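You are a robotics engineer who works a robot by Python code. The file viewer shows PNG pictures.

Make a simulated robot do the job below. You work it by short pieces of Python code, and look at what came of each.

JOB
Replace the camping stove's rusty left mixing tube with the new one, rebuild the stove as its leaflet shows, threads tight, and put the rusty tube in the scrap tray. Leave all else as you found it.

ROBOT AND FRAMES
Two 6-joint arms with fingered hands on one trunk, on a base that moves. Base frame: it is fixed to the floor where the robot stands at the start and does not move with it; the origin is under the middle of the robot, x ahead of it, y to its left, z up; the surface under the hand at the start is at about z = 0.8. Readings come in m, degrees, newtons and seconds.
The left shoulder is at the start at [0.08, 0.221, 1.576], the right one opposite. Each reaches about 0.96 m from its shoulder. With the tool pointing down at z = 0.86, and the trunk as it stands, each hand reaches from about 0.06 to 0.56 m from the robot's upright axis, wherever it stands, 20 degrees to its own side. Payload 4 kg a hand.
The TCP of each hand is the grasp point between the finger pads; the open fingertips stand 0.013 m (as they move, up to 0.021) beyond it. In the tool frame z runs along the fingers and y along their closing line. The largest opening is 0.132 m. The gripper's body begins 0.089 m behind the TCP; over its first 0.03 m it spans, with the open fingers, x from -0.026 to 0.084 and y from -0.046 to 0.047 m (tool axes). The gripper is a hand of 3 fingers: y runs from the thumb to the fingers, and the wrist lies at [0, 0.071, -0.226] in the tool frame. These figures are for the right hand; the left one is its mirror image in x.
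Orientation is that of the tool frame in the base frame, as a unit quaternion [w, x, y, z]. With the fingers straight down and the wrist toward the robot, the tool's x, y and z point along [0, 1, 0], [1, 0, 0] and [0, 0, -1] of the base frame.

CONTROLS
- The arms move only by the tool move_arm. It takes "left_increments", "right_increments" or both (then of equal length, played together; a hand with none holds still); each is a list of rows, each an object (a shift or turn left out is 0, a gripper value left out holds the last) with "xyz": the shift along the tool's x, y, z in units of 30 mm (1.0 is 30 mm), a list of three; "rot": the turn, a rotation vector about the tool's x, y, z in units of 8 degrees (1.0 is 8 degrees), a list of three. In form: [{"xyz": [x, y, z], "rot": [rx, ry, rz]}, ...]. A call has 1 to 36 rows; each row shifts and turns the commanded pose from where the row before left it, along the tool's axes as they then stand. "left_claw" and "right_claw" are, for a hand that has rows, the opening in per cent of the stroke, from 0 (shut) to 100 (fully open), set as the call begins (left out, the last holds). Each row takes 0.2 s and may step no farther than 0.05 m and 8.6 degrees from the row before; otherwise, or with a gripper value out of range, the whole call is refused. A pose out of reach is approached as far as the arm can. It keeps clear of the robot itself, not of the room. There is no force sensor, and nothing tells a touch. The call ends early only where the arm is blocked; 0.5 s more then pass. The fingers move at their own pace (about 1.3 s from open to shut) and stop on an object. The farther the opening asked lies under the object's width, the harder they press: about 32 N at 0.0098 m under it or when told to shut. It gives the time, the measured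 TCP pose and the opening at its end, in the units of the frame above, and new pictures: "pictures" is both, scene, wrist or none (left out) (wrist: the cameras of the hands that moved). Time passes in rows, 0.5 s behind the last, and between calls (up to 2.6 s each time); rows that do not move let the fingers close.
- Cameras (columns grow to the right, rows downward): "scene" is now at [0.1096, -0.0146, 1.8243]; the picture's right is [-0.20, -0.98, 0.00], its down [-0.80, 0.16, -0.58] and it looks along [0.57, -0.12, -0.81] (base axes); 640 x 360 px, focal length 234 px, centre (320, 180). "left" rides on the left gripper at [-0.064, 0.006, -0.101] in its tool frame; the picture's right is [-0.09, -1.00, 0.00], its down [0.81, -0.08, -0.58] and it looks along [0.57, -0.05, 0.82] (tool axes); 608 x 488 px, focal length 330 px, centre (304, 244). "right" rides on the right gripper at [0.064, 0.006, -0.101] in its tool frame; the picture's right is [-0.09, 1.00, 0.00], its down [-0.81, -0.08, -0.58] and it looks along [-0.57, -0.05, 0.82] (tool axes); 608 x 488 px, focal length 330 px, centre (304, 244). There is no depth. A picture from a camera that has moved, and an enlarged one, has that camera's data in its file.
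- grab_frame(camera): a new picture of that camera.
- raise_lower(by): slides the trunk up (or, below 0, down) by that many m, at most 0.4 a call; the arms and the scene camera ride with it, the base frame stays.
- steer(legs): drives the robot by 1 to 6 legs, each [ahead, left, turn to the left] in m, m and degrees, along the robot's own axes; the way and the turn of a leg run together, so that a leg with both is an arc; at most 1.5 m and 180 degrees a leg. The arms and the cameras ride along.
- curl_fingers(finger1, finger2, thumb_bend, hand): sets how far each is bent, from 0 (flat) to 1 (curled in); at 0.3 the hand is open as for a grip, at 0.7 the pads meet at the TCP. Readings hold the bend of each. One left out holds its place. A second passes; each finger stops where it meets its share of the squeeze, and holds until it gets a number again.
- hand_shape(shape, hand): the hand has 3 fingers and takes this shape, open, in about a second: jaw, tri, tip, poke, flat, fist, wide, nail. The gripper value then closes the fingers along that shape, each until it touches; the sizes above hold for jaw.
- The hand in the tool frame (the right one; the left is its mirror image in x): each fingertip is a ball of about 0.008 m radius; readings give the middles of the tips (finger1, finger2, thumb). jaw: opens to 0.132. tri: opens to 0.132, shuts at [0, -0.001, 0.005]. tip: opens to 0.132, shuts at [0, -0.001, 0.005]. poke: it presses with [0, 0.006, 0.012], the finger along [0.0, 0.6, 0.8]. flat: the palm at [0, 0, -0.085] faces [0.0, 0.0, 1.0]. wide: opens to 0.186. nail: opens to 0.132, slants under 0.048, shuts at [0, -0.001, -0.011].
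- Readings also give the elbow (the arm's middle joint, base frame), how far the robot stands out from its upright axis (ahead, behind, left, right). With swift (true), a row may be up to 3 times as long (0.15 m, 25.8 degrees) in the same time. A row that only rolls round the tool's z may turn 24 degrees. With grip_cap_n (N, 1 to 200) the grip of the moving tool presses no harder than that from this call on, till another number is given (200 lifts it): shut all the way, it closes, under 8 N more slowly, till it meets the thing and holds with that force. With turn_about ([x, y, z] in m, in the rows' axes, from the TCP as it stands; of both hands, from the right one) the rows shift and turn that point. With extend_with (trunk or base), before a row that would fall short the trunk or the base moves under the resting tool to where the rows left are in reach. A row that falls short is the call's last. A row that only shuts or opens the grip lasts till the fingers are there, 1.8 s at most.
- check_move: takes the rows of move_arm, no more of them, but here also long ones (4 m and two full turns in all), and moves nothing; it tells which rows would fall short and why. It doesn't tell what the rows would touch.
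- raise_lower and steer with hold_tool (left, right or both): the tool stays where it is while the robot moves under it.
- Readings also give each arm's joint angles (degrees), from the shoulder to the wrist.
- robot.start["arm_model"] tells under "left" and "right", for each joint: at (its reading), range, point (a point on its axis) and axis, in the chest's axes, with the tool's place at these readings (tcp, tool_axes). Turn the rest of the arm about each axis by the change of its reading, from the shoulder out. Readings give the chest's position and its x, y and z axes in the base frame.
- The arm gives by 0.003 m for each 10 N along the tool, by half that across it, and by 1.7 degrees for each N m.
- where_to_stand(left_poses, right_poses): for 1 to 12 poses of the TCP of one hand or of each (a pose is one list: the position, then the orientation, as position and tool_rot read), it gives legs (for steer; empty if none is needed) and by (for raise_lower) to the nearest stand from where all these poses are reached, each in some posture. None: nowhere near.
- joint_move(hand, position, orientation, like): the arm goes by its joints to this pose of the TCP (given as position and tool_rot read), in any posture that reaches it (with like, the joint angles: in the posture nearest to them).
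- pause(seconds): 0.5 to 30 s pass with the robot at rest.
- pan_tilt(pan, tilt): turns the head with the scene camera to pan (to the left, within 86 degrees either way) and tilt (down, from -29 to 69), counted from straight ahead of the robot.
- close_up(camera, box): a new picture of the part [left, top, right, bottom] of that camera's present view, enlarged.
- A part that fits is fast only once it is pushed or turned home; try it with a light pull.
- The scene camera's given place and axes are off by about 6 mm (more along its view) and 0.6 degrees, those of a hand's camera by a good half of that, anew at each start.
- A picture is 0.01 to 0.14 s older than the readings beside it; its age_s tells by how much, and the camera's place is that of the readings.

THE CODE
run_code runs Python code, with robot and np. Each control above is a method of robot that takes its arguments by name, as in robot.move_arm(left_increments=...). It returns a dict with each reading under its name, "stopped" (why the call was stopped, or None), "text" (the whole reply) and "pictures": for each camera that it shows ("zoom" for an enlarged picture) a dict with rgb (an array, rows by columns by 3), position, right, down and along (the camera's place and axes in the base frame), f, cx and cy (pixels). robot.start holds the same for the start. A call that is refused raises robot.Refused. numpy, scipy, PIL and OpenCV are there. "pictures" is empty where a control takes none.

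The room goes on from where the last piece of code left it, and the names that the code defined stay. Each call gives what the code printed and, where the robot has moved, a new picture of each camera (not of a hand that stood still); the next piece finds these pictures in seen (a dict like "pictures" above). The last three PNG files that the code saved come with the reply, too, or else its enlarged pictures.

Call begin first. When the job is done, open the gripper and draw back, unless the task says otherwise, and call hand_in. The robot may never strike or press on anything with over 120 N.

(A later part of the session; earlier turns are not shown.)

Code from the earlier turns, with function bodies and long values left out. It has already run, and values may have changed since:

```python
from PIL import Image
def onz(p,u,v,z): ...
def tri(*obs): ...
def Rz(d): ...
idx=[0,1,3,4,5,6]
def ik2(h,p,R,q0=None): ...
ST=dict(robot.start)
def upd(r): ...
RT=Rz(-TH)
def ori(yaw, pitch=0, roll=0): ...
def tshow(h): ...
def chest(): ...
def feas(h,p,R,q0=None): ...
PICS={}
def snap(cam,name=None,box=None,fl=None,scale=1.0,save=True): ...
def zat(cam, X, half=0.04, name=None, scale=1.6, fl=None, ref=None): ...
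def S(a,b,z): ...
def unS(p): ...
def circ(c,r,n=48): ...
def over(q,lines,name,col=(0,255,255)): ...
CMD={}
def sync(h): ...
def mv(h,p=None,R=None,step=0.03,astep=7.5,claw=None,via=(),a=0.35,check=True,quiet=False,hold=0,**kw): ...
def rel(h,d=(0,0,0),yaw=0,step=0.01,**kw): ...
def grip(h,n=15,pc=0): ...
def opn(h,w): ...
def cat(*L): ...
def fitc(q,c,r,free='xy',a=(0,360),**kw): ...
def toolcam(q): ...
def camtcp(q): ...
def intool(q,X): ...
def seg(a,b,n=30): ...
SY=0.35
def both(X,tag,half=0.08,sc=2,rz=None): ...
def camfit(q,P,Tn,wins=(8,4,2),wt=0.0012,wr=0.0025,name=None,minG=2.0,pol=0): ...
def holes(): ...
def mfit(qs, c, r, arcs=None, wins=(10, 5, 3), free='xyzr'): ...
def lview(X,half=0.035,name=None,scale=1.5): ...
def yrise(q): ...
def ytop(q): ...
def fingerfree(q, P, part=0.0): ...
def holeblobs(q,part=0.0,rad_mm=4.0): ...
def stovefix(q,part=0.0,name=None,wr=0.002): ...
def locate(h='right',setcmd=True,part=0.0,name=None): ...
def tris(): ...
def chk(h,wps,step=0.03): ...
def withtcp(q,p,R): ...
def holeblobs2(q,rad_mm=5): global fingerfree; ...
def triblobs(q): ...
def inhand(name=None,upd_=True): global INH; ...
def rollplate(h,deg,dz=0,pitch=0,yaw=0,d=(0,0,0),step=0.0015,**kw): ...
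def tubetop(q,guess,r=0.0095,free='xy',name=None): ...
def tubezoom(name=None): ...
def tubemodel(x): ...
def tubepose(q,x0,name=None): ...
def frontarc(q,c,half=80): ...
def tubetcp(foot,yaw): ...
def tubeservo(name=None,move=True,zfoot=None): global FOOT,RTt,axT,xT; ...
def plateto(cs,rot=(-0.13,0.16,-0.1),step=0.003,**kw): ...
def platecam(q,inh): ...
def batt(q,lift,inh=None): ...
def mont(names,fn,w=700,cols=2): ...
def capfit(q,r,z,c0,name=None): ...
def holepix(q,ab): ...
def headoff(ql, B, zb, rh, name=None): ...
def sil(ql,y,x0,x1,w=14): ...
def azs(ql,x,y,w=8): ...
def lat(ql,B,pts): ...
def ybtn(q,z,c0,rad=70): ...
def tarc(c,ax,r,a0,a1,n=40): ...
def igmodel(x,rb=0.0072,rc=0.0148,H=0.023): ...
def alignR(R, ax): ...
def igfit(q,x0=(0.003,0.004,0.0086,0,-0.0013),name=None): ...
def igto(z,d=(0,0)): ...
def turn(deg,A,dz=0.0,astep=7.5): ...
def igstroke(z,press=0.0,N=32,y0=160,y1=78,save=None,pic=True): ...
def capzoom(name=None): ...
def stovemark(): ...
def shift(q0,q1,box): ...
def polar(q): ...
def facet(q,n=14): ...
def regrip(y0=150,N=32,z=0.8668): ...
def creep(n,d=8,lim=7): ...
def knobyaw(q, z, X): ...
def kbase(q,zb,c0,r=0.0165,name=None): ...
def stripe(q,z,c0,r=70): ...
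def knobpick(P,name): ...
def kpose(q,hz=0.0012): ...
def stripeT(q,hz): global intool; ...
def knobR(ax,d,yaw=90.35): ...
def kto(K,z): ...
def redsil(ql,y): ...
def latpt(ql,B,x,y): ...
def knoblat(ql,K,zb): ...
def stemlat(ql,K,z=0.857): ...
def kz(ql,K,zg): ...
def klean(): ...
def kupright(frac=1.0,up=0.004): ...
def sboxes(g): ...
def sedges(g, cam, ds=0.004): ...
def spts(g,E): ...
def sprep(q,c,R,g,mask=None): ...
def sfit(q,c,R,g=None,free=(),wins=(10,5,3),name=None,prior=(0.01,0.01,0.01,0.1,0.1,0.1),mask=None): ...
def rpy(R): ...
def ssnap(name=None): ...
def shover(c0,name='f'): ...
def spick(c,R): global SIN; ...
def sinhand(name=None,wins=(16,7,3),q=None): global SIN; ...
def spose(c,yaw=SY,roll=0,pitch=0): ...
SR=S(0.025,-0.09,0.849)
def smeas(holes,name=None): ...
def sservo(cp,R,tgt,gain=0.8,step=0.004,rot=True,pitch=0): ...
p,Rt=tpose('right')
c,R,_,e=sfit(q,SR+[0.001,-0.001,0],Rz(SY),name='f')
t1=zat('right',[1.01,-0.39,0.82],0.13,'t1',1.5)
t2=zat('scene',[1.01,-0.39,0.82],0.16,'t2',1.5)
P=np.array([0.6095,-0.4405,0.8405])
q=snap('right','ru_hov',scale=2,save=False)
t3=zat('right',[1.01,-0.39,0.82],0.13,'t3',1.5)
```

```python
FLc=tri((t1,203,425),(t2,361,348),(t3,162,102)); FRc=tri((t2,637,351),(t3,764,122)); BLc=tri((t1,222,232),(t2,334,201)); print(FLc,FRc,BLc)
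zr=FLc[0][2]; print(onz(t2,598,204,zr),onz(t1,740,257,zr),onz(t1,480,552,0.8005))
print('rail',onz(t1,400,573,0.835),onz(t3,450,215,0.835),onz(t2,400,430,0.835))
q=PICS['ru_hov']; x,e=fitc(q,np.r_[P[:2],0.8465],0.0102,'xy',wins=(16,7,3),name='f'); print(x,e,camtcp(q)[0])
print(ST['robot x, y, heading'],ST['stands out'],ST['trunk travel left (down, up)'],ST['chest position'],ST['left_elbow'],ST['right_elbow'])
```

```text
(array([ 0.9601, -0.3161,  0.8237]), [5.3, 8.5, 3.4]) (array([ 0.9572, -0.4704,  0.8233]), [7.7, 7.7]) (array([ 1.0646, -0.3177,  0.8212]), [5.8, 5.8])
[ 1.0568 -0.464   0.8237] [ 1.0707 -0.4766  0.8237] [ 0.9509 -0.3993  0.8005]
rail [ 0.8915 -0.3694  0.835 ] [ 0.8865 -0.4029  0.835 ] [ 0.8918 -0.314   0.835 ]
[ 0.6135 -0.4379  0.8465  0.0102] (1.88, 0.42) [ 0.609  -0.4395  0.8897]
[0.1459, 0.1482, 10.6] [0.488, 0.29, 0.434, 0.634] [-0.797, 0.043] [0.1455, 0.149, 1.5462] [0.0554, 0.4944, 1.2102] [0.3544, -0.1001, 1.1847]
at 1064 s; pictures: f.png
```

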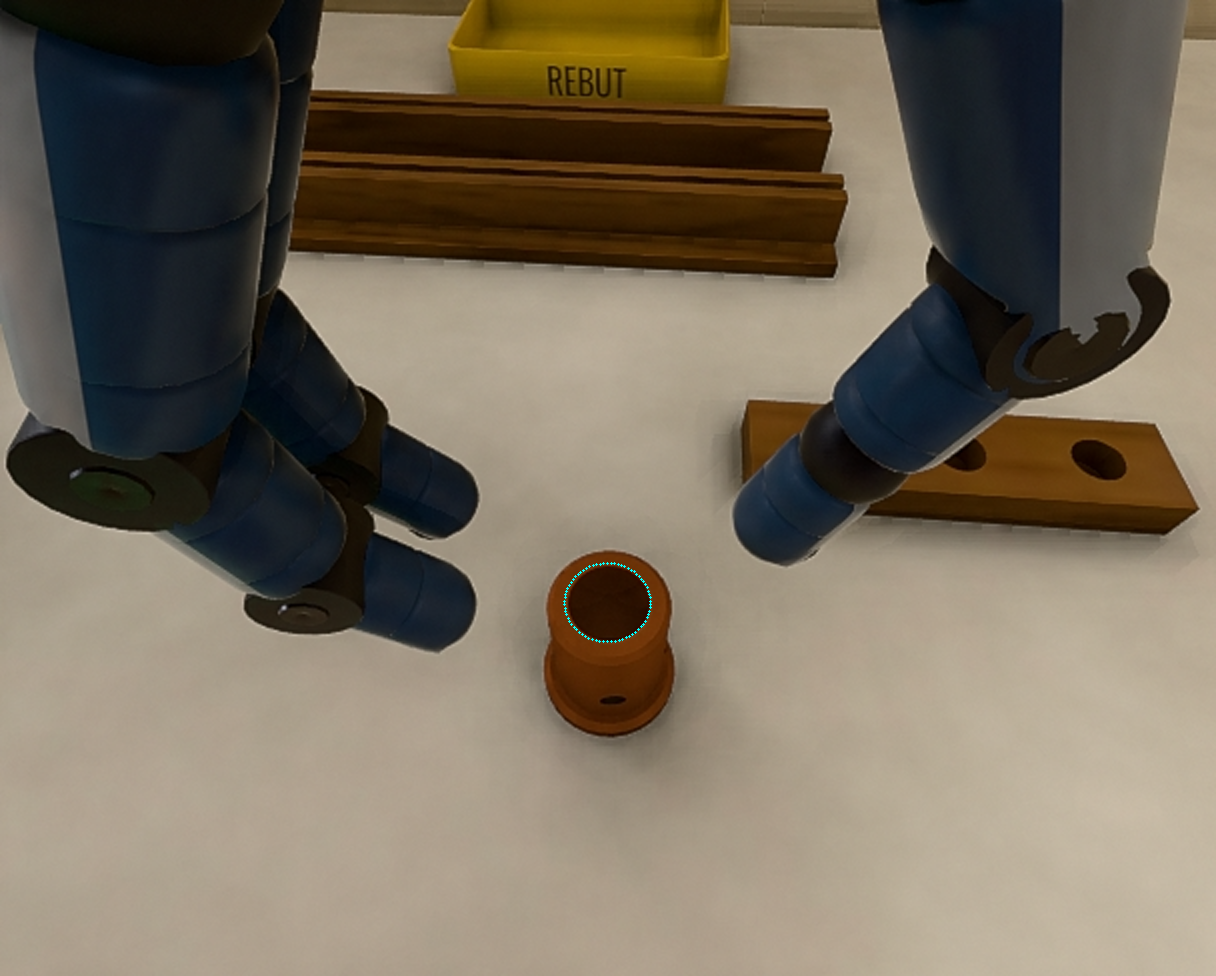

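```python
TR=np.array([1.005,-0.393,0.845])
c0,A0=chest()
def feas2(dc,p,R):
    q,e=ik2('right',A0.T@(np.asarray(p)-(c0+dc)),A0.T@R); return np.round(q[idx]),round(float(e),1)
for dc in [(0,0,-0.1),(0,0,-0.2),(0,-0.3,0),(0,-0.3,-0.1),(0,-0.3,-0.2),(0.05,-0.3,-0.1),(0.05,-0.3,-0.2)]:
    print(dc,[(pt,feas2(np.array(dc),TR,ori(100,-pt))[1],feas2(np.array(dc),TR+[0,0,0.06],ori(100,-pt))[1]) for pt in (0,15,25,35,45)])
for pt in (0,15,25,35,45): print(pt,feas('right',P,ori(100,-pt)),feas('right',P+[0,0,0.08],ori(100,-pt)))
from scipy.spatial.transform import Rotation as Rot
def basepose(p,R):
    Rb=RT.T@R; x,y,z,w=Rot.from_matrix(Rb).as_quat(); return [float(v) for v in list(RT.T@p)+[w,x,y,z]]
for pt in (0,25): print(robot.where_to_stand(right_poses=[basepose(TR,ori(100,-pt)),basepose(TR+[0,0,0.06],ori(100,-pt))])['text'][:400])
```

```text
(0, 0, -0.1) [(0, 11.0, 8.8), (15, 8.3, 5.9), (25, 6.9, 4.2), (35, 5.9, 2.9), (45, 5.4, 2.1)]
(0, 0, -0.2) [(0, 7.6, 6.1), (15, 4.5, 2.8), (25, 2.7, 0.8), (35, 1.1, 0.0), (45, 0.1, 0.0)]
(0, -0.3, 0) [(0, 12.9, 10.1), (15, 10.5, 7.5), (25, 9.4, 6.1), (35, 8.7, 5.1), (45, 8.4, 4.7)]
(0, -0.3, -0.1) [(0, 8.5, 6.5), (15, 5.7, 3.4), (25, 4.1, 1.5), (35, 2.9, 0.1), (45, 2.3, 0.0)]
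(0, -0.3, -0.2) [(0, 5.4, 4.0), (15, 2.1, 0.5), (25, 0.1, 0.0), (35, 0.0, 0.0), (45, 0.0, 0.0)]
(0.05, -0.3, -0.1) [(0, 5.3, 3.3), (15, 2.3, 0.0), (25, 0.6, 0.0), (35, 0.0, 0.0), (45, 0.0, 0.0)]
(0.05, -0.3, -0.2) [(0, 2.2, 0.8), (15, 0.0, 0.0), (25, 0.0, 0.0), (35, 0.0, 0.0), (45, 0.0, 0.0)]
0 (array([  38.,   13.,   62.,  -35.,  -49., -121.]), 0.0) (array([  38.,   10.,   80.,  -29.,  -62., -130.]), 0.0)
15 (array([  43.,    6.,   69.,  -26.,  -36., -122.]), 0.0) (array([  43.,    3.,   87.,  -20.,  -49., -130.]), 0.0)
25 (array([  47.,    3.,   71.,  -17.,  -25., -125.]), 0.0) (array([  47.,   -1.,   89.,  -12.,  -39., -132.]), 0.0)
35 (array([  51.,    1.,   69.,    2.,  -14., -139.]), 0.0) (array([  51.,   -4.,   88.,    1.,  -29., -138.]), 0.0)
45 (array([  53.,   -0.,   66.,   40.,   -7., -172.]), 0.86) (array([  55.,   -5.,   85.,   24.,  -19., -156.]), 0.0)
legs: [[0.225, -0.15, 0.0]]
by: -0.3
legs: [[0.15, -0.15, 0.0]]
by: -0.2
at 1064 s; pictures: scene
```

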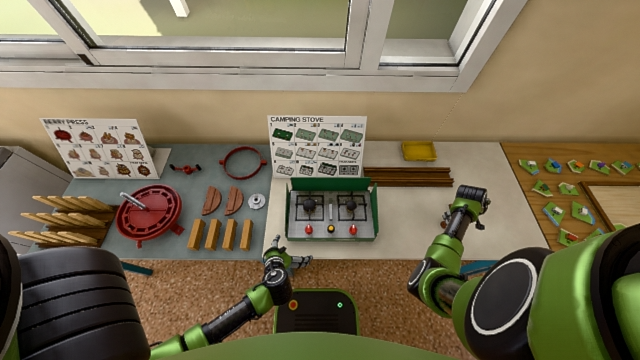

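```python
print(fitc(q,np.r_[0.610,-0.4385,0.8005],0.018,'xyr',a=frontarc(q,P,70),wins=(10,5,3)), fitc(q,np.r_[0.611,-0.4385,0.848],0.0097,'xyzr',wins=(10,5,3)))
for w in [([0.46,0.27,0.98],ori(-115,-38)),([0.47,0.35,1.10],ori(-105,-42)),([0.48,0.39,1.20],ori(-100,-50))]: print(feas('left',*w))
mv('left',[0.48,0.39,1.20],ori(-100,-50),via=[([0.46,0.27,0.98],ori(-115,-38)),([0.47,0.35,1.10],ori(-105,-42))])
print(ST['left_elbow'],ST['stands out'])
Rt=ori(98,-25)
mv('right',np.array([0.608,-0.4385,0.8405])-0.035*Rt[:,2]+[0,0,0.01],Rt,step=0.02)
q2=snap('right','ru_hov2',scale=2,save=False)
print(fitc(q2,np.r_[0.610,-0.4385,0.8005],0.018,'xy',a=frontarc(q2,P,70),wins=(14,6,3),name='f'),camtcp(q2)[0])
```

```text
(array([ 0.6132, -0.4385,  0.8005,  0.0191]), (0.13, 1.0)) (array([-0.5348, -0.5293,  3.2805, -0.1541]), (0.08, 1.0))
(array([ -69.,  -36.,  119.,  -61., -104.,  -36.]), 0.0)
(array([-45., -49., 143., -63., -91., -47.]), 0.0)
(array([-42., -54., 147., -74., -88., -36.]), 4.34)
Traceback (most recent call last):
  File "code171", line 3, in <module>
    mv('left',[0.48,0.39,1.20],ori(-100,-50),via=[([0.46,0.27,0.98],ori(-115,-38)),([0.47,0.35,1.10],ori(-105,-42))])
    ~~^^^^^^^^^^^^^^^^^^^^^^^^^^^^^^^^^^^^^^^^^^^^^^^^^^^^^^^^^^^^^^^^^^^^^^^^^^^^^^^^^^^^^^^^^^^^^^^^^^^^^^^^^^^^^^^
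  File "code23", line 12, in mv
    if f[1]>0.3: raise RuntimeError('not reachable %s yaw %.0f %s'%(w[0],yawof(w[1]),f))
                 ^^^^^^^^^^^^^^^^^^^^^^^^^^^^^^^^^^^^^^^^^^^^^^^^^^^^^^^^^^^^^^^^^^^^^^^
RuntimeError: not reachable [0.48 0.39 1.2 ] yaw -96 (array([-42., -54., 147., -74., -88., -36.]), 4.34)
at 1064 s; pictures: none, as the robot has not moved
```

```python
for w in [([0.49,0.39,1.16],ori(-100,-45)),([0.51,0.39,1.19],ori(-100,-45)),([0.50,0.42,1.17],ori(-95,-45))]: print(feas('left',*w))
mv('left',[0.49,0.39,1.16],ori(-100,-45),via=[([0.46,0.27,0.98],ori(-115,-38)),([0.47,0.35,1.10],ori(-105,-42))])
print(ST['left_elbow'],ST['stands out'])
Rt=ori(98,-25)
mv('right',np.array([0.609,-0.4385,0.8405])-0.035*Rt[:,2]+[0,0,0.01],Rt,step=0.02)
q2=snap('right','ru_hov2',scale=2,save=False)
print(fitc(q2,np.r_[0.612,-0.4385,0.8005],0.019,'xy',a=frontarc(q2,P,70),wins=(14,6,3),name='f'),camtcp(q2)[0])
```

```text
(array([-24., -50., 147., -63., -75., -52.]), 2.31)
(array([-25., -44., 147., -65., -79., -56.]), 4.0)
(array([ -2., -48., 147., -54., -59., -62.]), 3.23)
Traceback (most recent call last):
  File "code172", line 2, in <module>
    mv('left',[0.49,0.39,1.16],ori(-100,-45),via=[([0.46,0.27,0.98],ori(-115,-38)),([0.47,0.35,1.10],ori(-105,-42))])
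    ~~^^^^^^^^^^^^^^^^^^^^^^^^^^^^^^^^^^^^^^^^^^^^^^^^^^^^^^^^^^^^^^^^^^^^^^^^^^^^^^^^^^^^^^^^^^^^^^^^^^^^^^^^^^^^^^^
  File "code23", line 12, in mv
    if f[1]>0.3: raise RuntimeError('not reachable %s yaw %.0f %s'%(w[0],yawof(w[1]),f))
                 ^^^^^^^^^^^^^^^^^^^^^^^^^^^^^^^^^^^^^^^^^^^^^^^^^^^^^^^^^^^^^^^^^^^^^^^
RuntimeError: not reachable [0.49 0.39 1.16] yaw -97 (array([-24., -50., 147., -63., -75., -52.]), 2.31)
at 1064 s; pictures: none, as the robot has not moved
```

```python
for p in [(0.50,0.38,1.12),(0.53,0.38,1.15),(0.56,0.38,1.19),(0.52,0.42,1.14)]:
    print(p,[(pt,feas('left',p,ori(-100,-pt))[1]) for pt in (30,45,60)],feas('left',p,ori(-100,-45))[0])
```

```text
(0.5, 0.38, 1.12) [(30, 0.42), (45, 0.0), (60, 0.0)] [-20. -48. 145. -58. -72. -57.]
(0.53, 0.38, 1.15) [(30, 1.16), (45, 0.34), (60, 0.0)] [-16. -41. 147. -55. -74. -67.]
(0.56, 0.38, 1.19) [(30, 1.82), (45, 1.99), (60, 0.0)] [-16. -31. 147. -56. -80. -74.]
(0.52, 0.42, 1.14) [(30, 1.2), (45, 0.05), (60, 0.0)] [  4. -44. 147. -44. -57. -78.]
at 1064 s; pictures: none, as the robot has not moved
```

```python
mv('left',[0.51,0.38,1.135],ori(-100,-58),via=[([0.46,0.27,0.98],ori(-115,-38)),([0.47,0.35,1.09],ori(-105,-45))])
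print(ST['left_elbow'],ST['stands out'])
Rt=ori(98,-25)
mv('right',np.array([0.609,-0.4385,0.8405])-0.035*Rt[:,2]+[0,0,0.01],Rt,step=0.02)
q2=snap('right','ru_hov2',scale=2,save=False)
print(fitc(q2,np.r_[0.612,-0.4385,0.8005],0.019,'xy',a=frontarc(q2,P,70),wins=(14,6,3),name='f'),camtcp(q2)[0])
```

```text
left at [0.5091 0.3781 1.1352] err [-0.9 -1.9  0.2] deg [ 0.01 -0.1  -0.06] open 0.132
[-0.0753, 0.4631, 1.2863] [0.487, 0.29, 0.422, 0.634]
right at [ 0.5928 -0.4399  0.8808] err [-1.4 -1.4 -1.4] deg [-0.49 -0.3  -0.02] open 0.0474
(array([ 0.6139, -0.4386,  0.8005,  0.019 ]), (0.14, 1.0)) [ 0.5946 -0.4382  0.8817]
at 1069 s; pictures: scene, right, left, f.png
```

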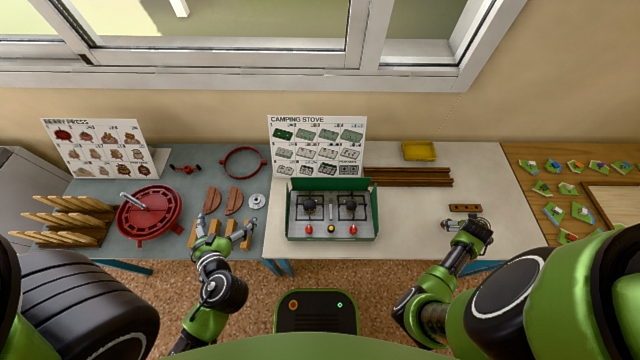

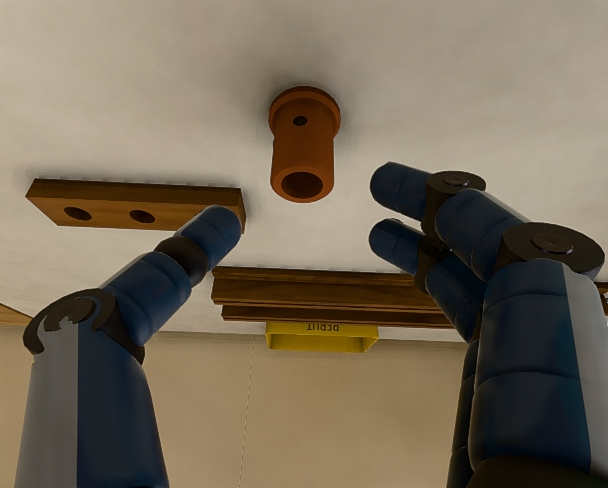

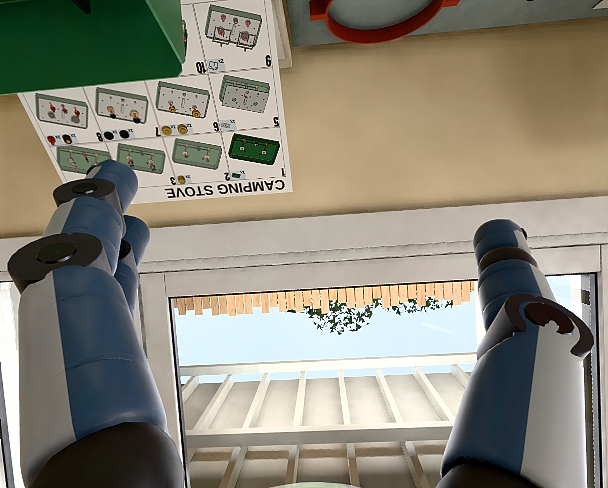

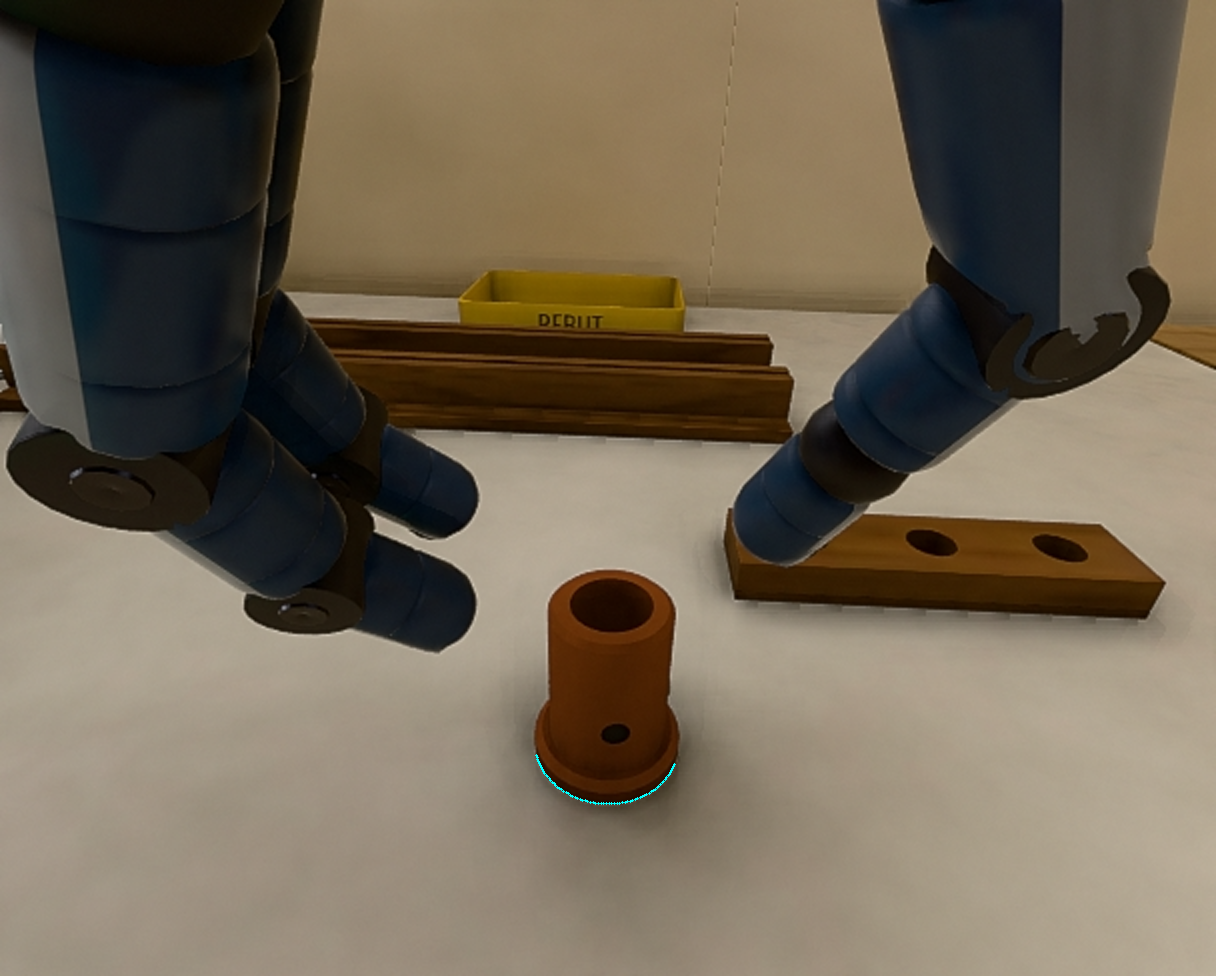

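```python
T=np.array([0.6115,-0.4392,0.8365])
mv('right',T-0.012*Rt[:,2],Rt,step=0.008)
mv('right',T,Rt,step=0.005,a=0)
q=snap('right','a',scale=2,save=False); x0,e=fitc(q,np.r_[0.6135,-0.4386,0.8005],0.019,'xy',a=frontarc(q,P,70),wins=(14,6,3)); print(x0,e,camtcp(q)[0],np.round(intool(q,x0[:3])*1000,1))
grip('right',12)
rel('right',[0,0,0.03],step=0.006)
q=snap('right','ru_up',scale=2,save=False)
mont(['a','ru_up'],'m1')
```

```text
right at [ 0.6048 -0.4382  0.8482] err [-1.7  1.   0.8] deg [ 0.1  -0.07 -0.02] open 0.0474
right at [ 0.6101 -0.4386  0.8358] err [-1.4  0.6 -0.7] deg [ 0.1  -0.07 -0.02] open 0.0474
[ 0.6123 -0.4379  0.8005  0.019 ] (0.22, 1.0) [ 0.6106 -0.4375  0.8353] [13.1  1.3 32.3]
right grip open 0.0214 [0.63, 0.64, 0.63] [[0.0125, 0.019, 0.005], [-0.0118, 0.0184, 0.0059], [0.0001, -0.0192, 0.0046]]
right at [ 0.6107 -0.4379  0.8659] err [-0.8  1.3 -0.6] deg [ 0.1  -0.07 -0.02] open 0.0214
at 1075 s; pictures: scene, right, m1.png
```

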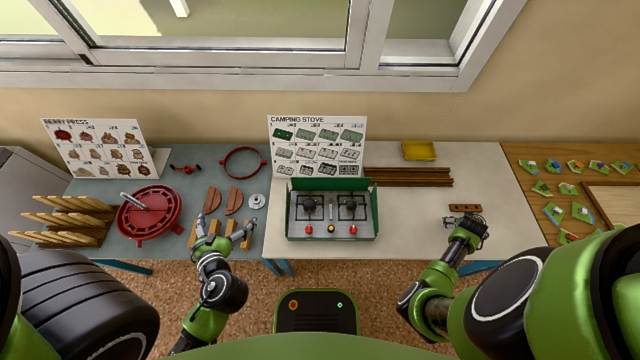

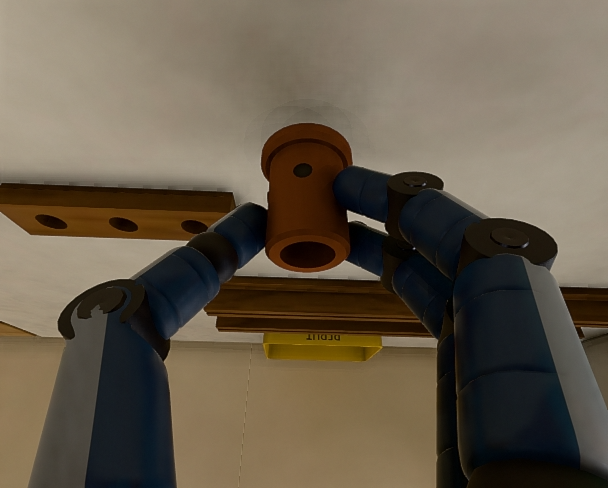

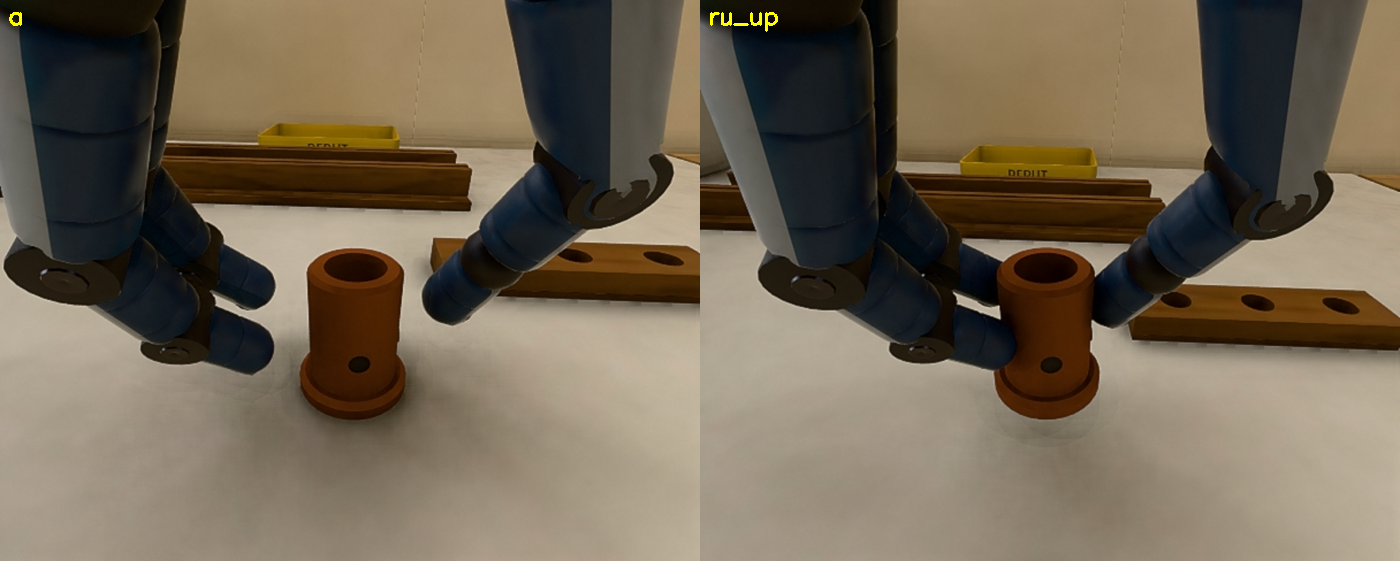

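```python
W=[([0.62,-0.42,0.98],Rt),([0.66,-0.25,1.09],Rt)]
for w in W: print(feas('right',*w))
mv('right',*W[1],via=W[:1],step=0.025)
r=upd(robot.steer(legs=[[0,-0.3,0]])); print(r['text'][:300]); print(ST['robot x, y, heading'],ST['stands out'])
sync('right');sync('left'); tshow('right'); tshow('left')
```

```text
(array([  43.,   -2.,  100.,  -14.,  -51., -128.]), 0.0)
(array([  15.,   -6.,  123.,  -32.,  -79., -108.]), 0.0)
right at [ 0.6601 -0.2497  1.0889] err [ 0.1  0.3 -1.1] deg [-0.09  0.04 -0.18] open 0.0218
time_s: 1081.3
left_position: [0.4895, 0.1628, 1.135]
left_tool_rot: [-0.085, 0.874, 0.001, 0.479]
left_opening: 0.132
left_shape: jaw
left_bend: [0.3, 0.3, 0.3]
left_fingertips: [[-0.0126, 0.0739, 0.0044], [0.0128, 0.0738, 0.005], [-0.0002, -0.0754, 0.0045]]
left_joint angles: [-28.3, -51.9, 0.0, 1
[0.2002, -0.1491, 10.3] [0.512, 0.29, 0.422, 0.439]
right [ 0.6596 -0.5544  1.0876] yaw 97.13 z [ 0.422   0.0011 -0.9066] open 0.0218 q [15.2, -6.9, 0.0, 123.5, -31.5, -78.4, -108.0]
left [0.5106 0.0735 1.135 ] yaw -95.38 z [ 0.8499 -0.0011 -0.5269] open 0.132 q [-28.3, -51.9, 0.0, 141.4, -71.0, -70.6, -34.4]
at 1081 s; pictures: scene, right, left
```

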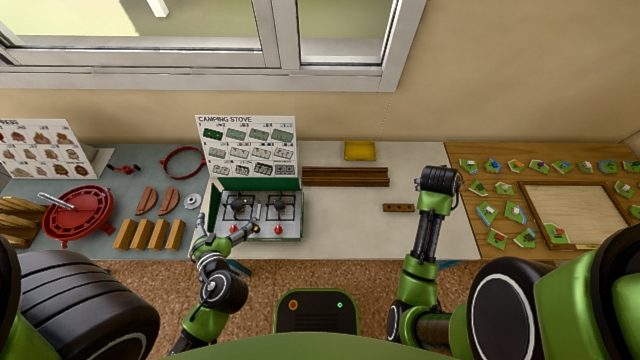

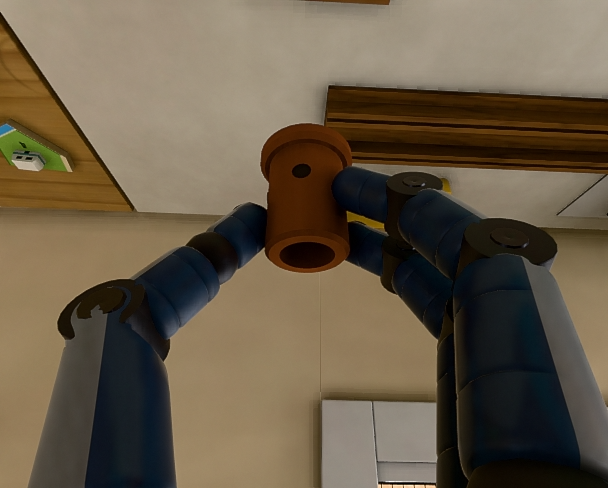

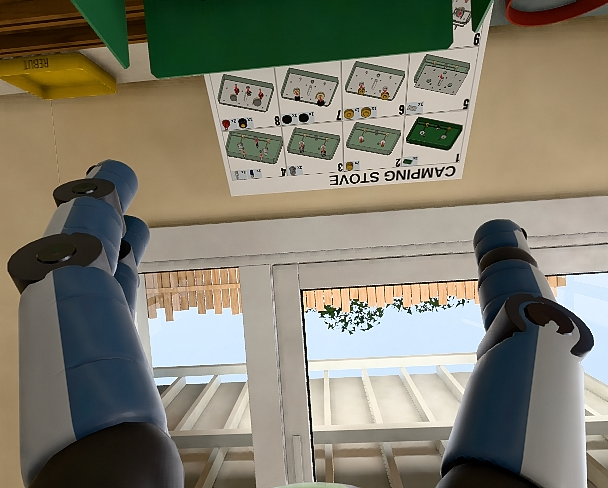

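```python
r=upd(robot.steer(legs=[[0.05,0,0]])); print(ST['robot x, y, heading'],r['stopped'])
r=upd(robot.raise_lower(by=-0.08)); print(r['stopped'],ST['chest position'])
r=upd(robot.raise_lower(by=-0.07)); print(r['stopped'],ST['chest position'],ST['left_elbow'],ST['right_elbow'])
sync('right');sync('left'); tshow('right'); tshow('left')
for p in [(0.80,-0.45,0.94),(0.92,-0.40,0.92),(1.0,-0.393,0.90),(1.0,-0.393,0.84)]: print(p,feas('right',p,Rt))
t2=zat('scene',[1.01,-0.39,0.82],0.16,'t2',1.5)
```

```text
[0.2495, -0.1396, 10.1] None
None [0.2489, -0.1387, 1.4657]
None [0.2496, -0.1385, 1.3994] [0.0305, 0.1784, 1.1398] [0.3592, -0.3441, 1.0218]
right [ 0.7104 -0.5544  0.9402] yaw 96.98 z [ 0.4238 -0.0014 -0.9057] open 0.0218 q [15.1, -7.0, 0.0, 123.4, -31.5, -78.1, -107.8]
left [0.561  0.0767 0.9865] yaw -95.58 z [ 0.8499 -0.003  -0.5269] open 0.132 q [-27.9, -51.8, 0.0, 141.1, -71.1, -70.1, -34.3]
(0.8, -0.45, 0.94) (array([ -3.,   5., 110., -41., -87., -94.]), 0.0)
(0.92, -0.4, 0.92) (array([ -8.,  23.,  81., -44., -82., -84.]), 0.0)
(1.0, -0.393, 0.9) (array([ -7.,  38.,  54., -46., -73., -75.]), 0.0)
(1.0, -0.393, 0.84) (array([ -7.,  41.,  38., -49., -64., -65.]), 0.0)
at 1086 s; pictures: scene, right, left, t2.png
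```

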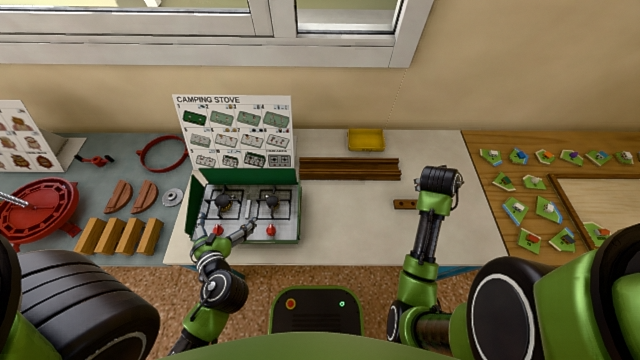

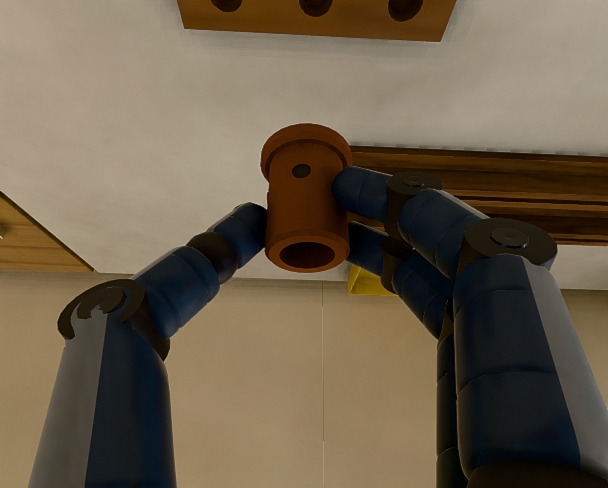

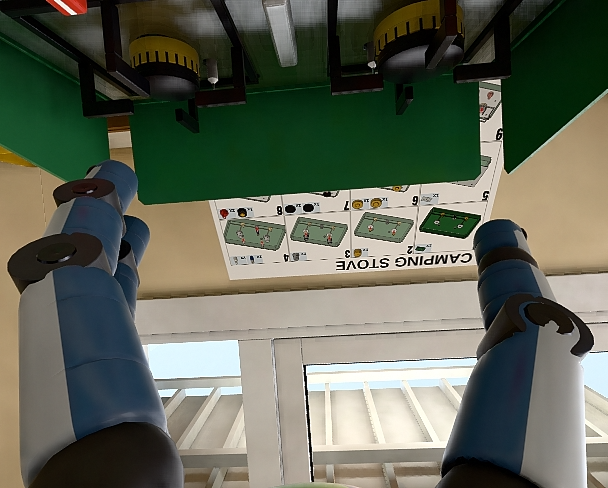

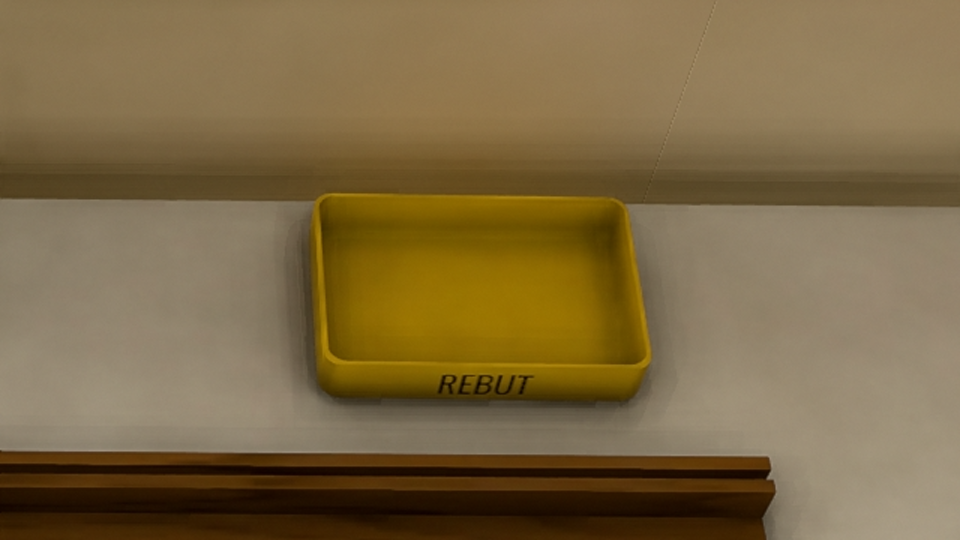

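```python
cs=[onz(t2,*p,0.826) for p in [(322,361),(650,366),(316,194),(625,198)]]; print(np.round(cs,3)); TC=np.mean(cs,0); print(TC)
mv('right',[TC[0]-0.008,TC[1],0.90],Rt,via=[([0.80,-0.45,0.94],Rt),([0.92,-0.40,0.925],Rt)],step=0.02)
q=snap('right','tr_hov',scale=2,save=False); p,R=camtcp(q)
over(q,[np.array([cs[0],cs[1],cs[3],cs[2],cs[0]]),circ(np.r_[p[0]+0.002,p[1]+0.001,0.803],0.019)],'f')
zat('scene',[1.0,-0.39,0.85],0.2,'t2b',1.5);
```

```text
[[ 0.953 -0.306  0.826]
 [ 0.951 -0.465  0.826]
 [ 1.06  -0.309  0.826]
 [ 1.058 -0.467  0.826]]
[ 1.0054 -0.3865  0.826 ]
right at [ 0.9974 -0.3889  0.8982] err [-0.  -2.4 -1.8] deg [-0.19  0.17  0.26] open 0.0218
at 1091 s; pictures: scene, right, f.png, t2b.png
```

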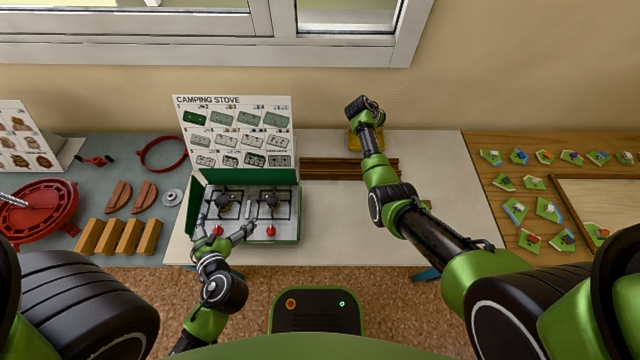

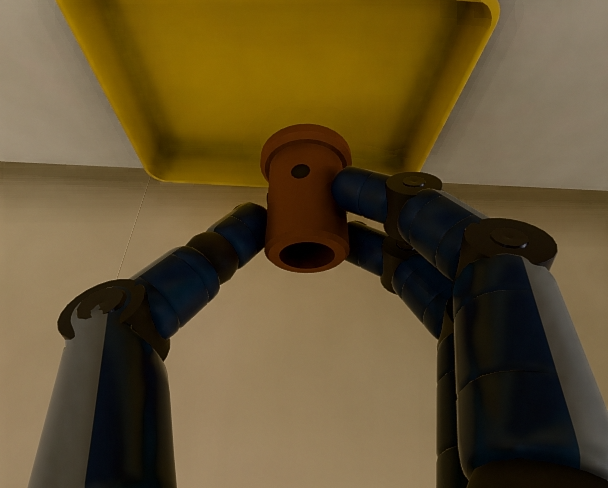

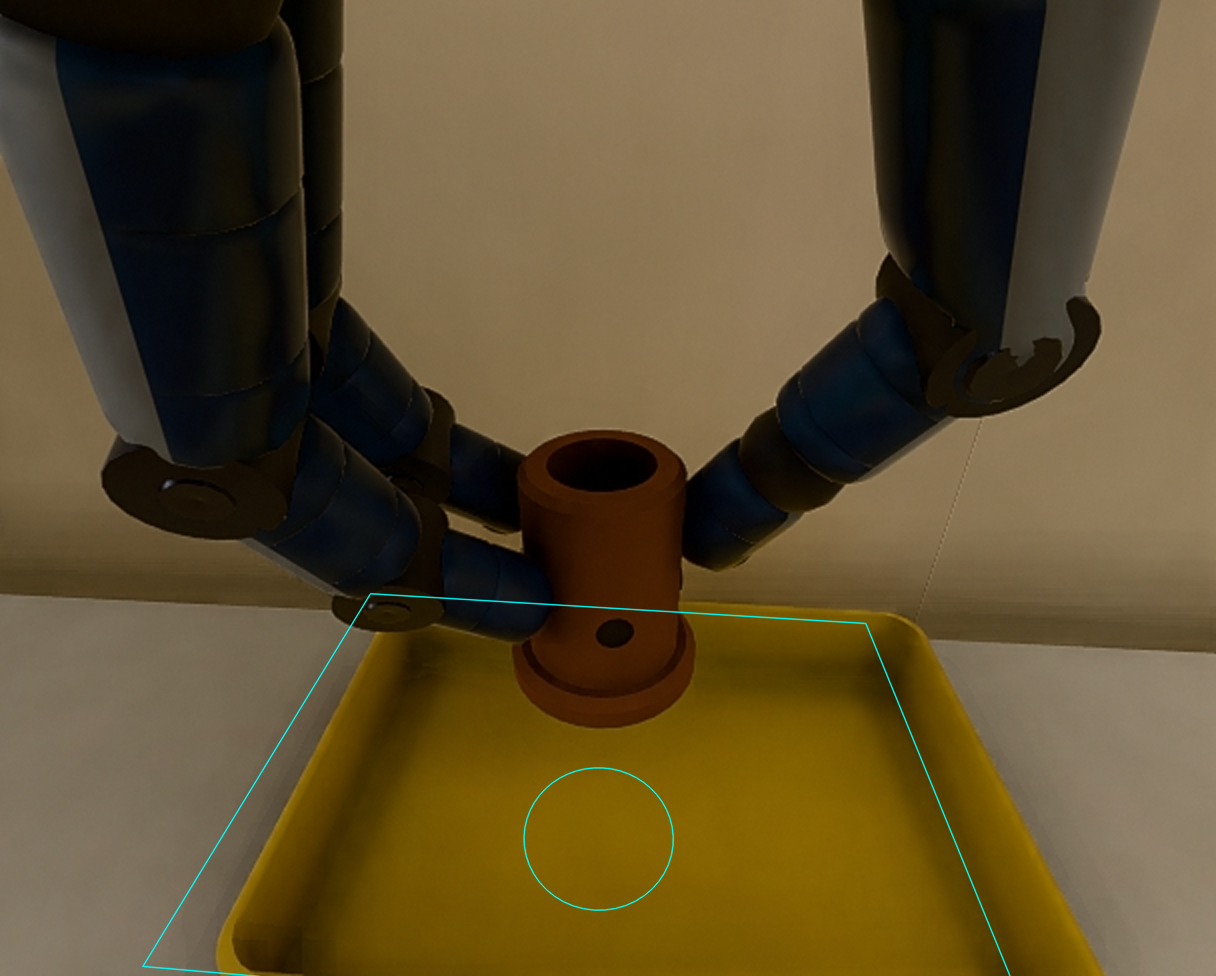

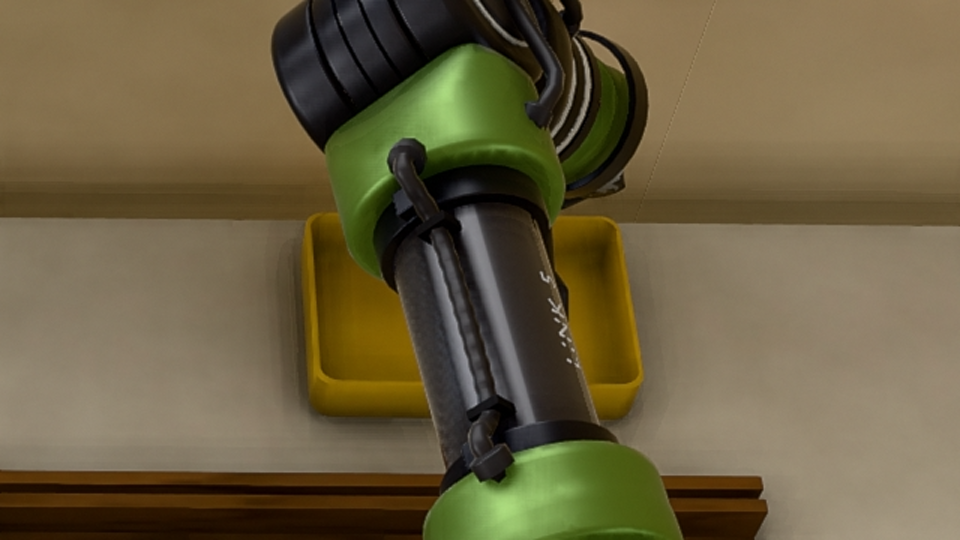

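```python
p=CMD['right'][0]+[0.003,-0.012,0]
mv('right',np.r_[p[:2],0.847],Rt,step=0.008,via=[(np.r_[p[:2],0.885],Rt)])
def foot(q):
    p,R=camtcp(q); c=p+R@np.array([0.0131,0.0025,0.0323]); x,e=fitc(q,c,0.019,'yz',a=frontarc(q,c,70),wins=(12,6,3)); return np.round(intool(q,x[:3])*1000,1),round(x[2],4),e
ims=[]
for z in (0.843,0.8405,0.8385,0.837):
    mv('right',np.r_[CMD['right'][0][:2],z],Rt,step=0.001,a=0)
    q=snap('right',scale=2); print(z,foot(q)); ims.append(q['rgb'][380:820,330:880])
mont(ims,'m1',w=550)
```

```text
right at [ 1.     -0.3991  0.844 ] err [-0.4  0.2 -3. ] deg [-0.19  0.17  0.26] open 0.0218
right at [ 1.0009 -0.3994  0.8436] err [ 0.6 -0.1  0.6] deg [-0.03  0.05  0.06] open 0.0218
0.843 (array([12.6,  3.3, 31.6]), np.float64(0.81), (0.43, 0.9))
right at [ 1.0007 -0.4001  0.8411] err [ 0.4 -0.9  0.6] deg [-0.03  0.05  0.06] open 0.0218
0.8405 (array([12.7,  3.3, 31.6]), np.float64(0.8069), (0.34, 0.9))
right at [ 1.0009 -0.3989  0.84  ] err [0.6 0.3 1.5] deg [-0.14  0.05  0.04] open 0.022
0.8385 (array([12.6,  3.4, 31.5]), np.float64(0.8049), (0.35, 0.99))
right at [ 1.0011 -0.3993  0.8389] err [ 0.8 -0.1  1.9] deg [ 0.06 -0.19 -0.38] open 0.0223
0.837 (array([12.6,  3.4, 31.5]), np.float64(0.8053), (0.28, 1.0))
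at 1096 s; pictures: scene, right, m1.png
```

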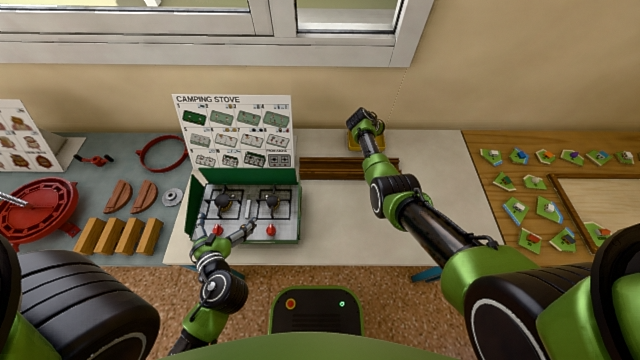

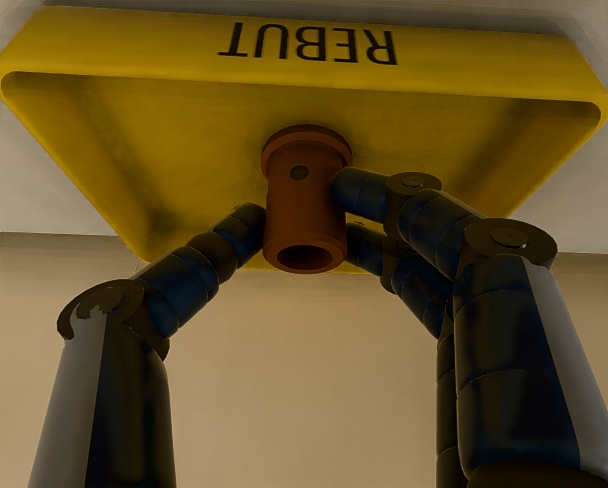

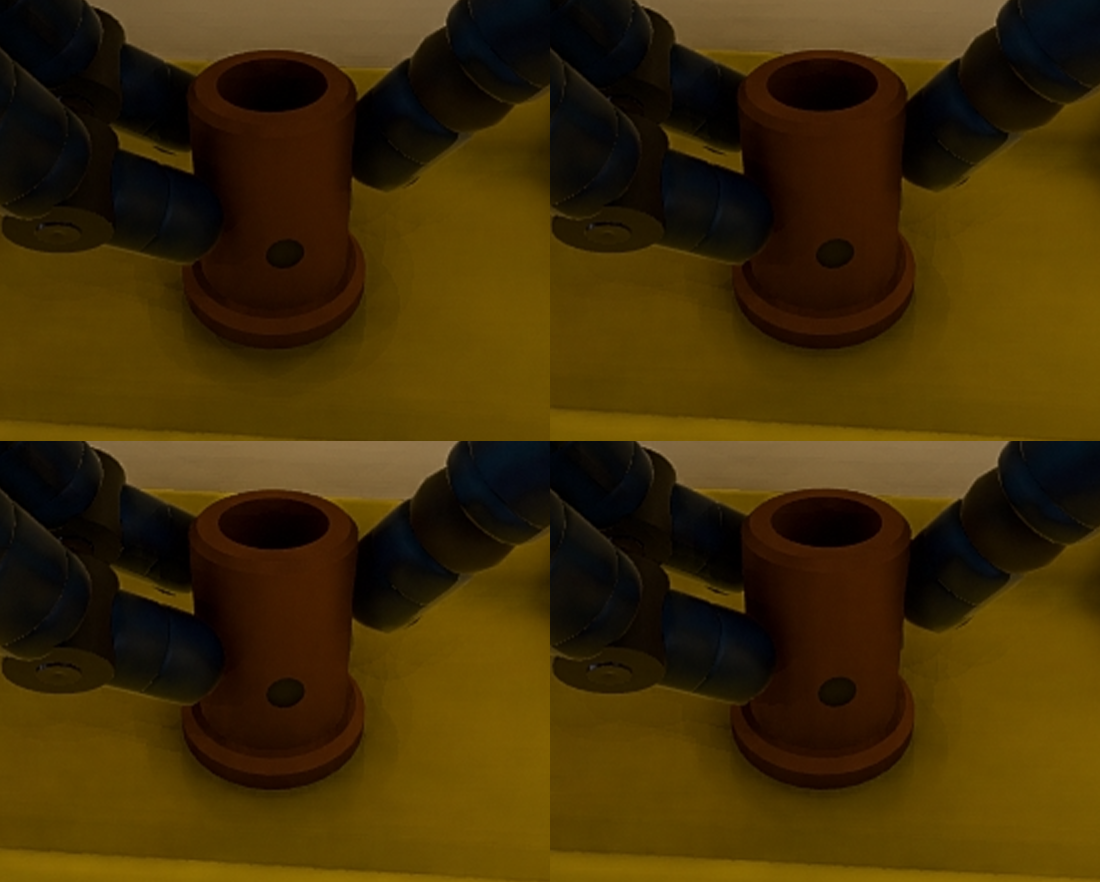

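```python
rel('right',[0,0,0.001],step=0.001)
opn('right',0.05)
sync('right')
rel('right',[-0.012,0,0.04],step=0.008)
q=snap('right','ru_tray',scale=2,save=False)
Image.fromarray(np.clip((q['rgb']/255.)**0.6*255,0,255).astype(np.uint8)).save('g.png')
mv('right',[0.70,-0.52,0.96],Rt,via=[([0.93,-0.41,0.94],Rt)],step=0.025)
zat('scene',[1.0,-0.39,0.83],0.16,'t2b',1.5);
```

```text
right at [ 1.0009 -0.399   0.8391] err [0.6 0.2 1.1] deg [-0.16 -0.08 -0.43] open 0.0223
right open 0.0491
right at [ 0.9886 -0.4002  0.8765] err [-1.2 -1.2 -2.6] deg [0. 0. 0.] open 0.0493
right at [ 0.6994 -0.5213  0.9577] err [-0.6 -1.3 -2.3] deg [0.42 0.04 0.16] open 0.0493
at 1103 s; pictures: scene, right, g.png, t2b.png
```

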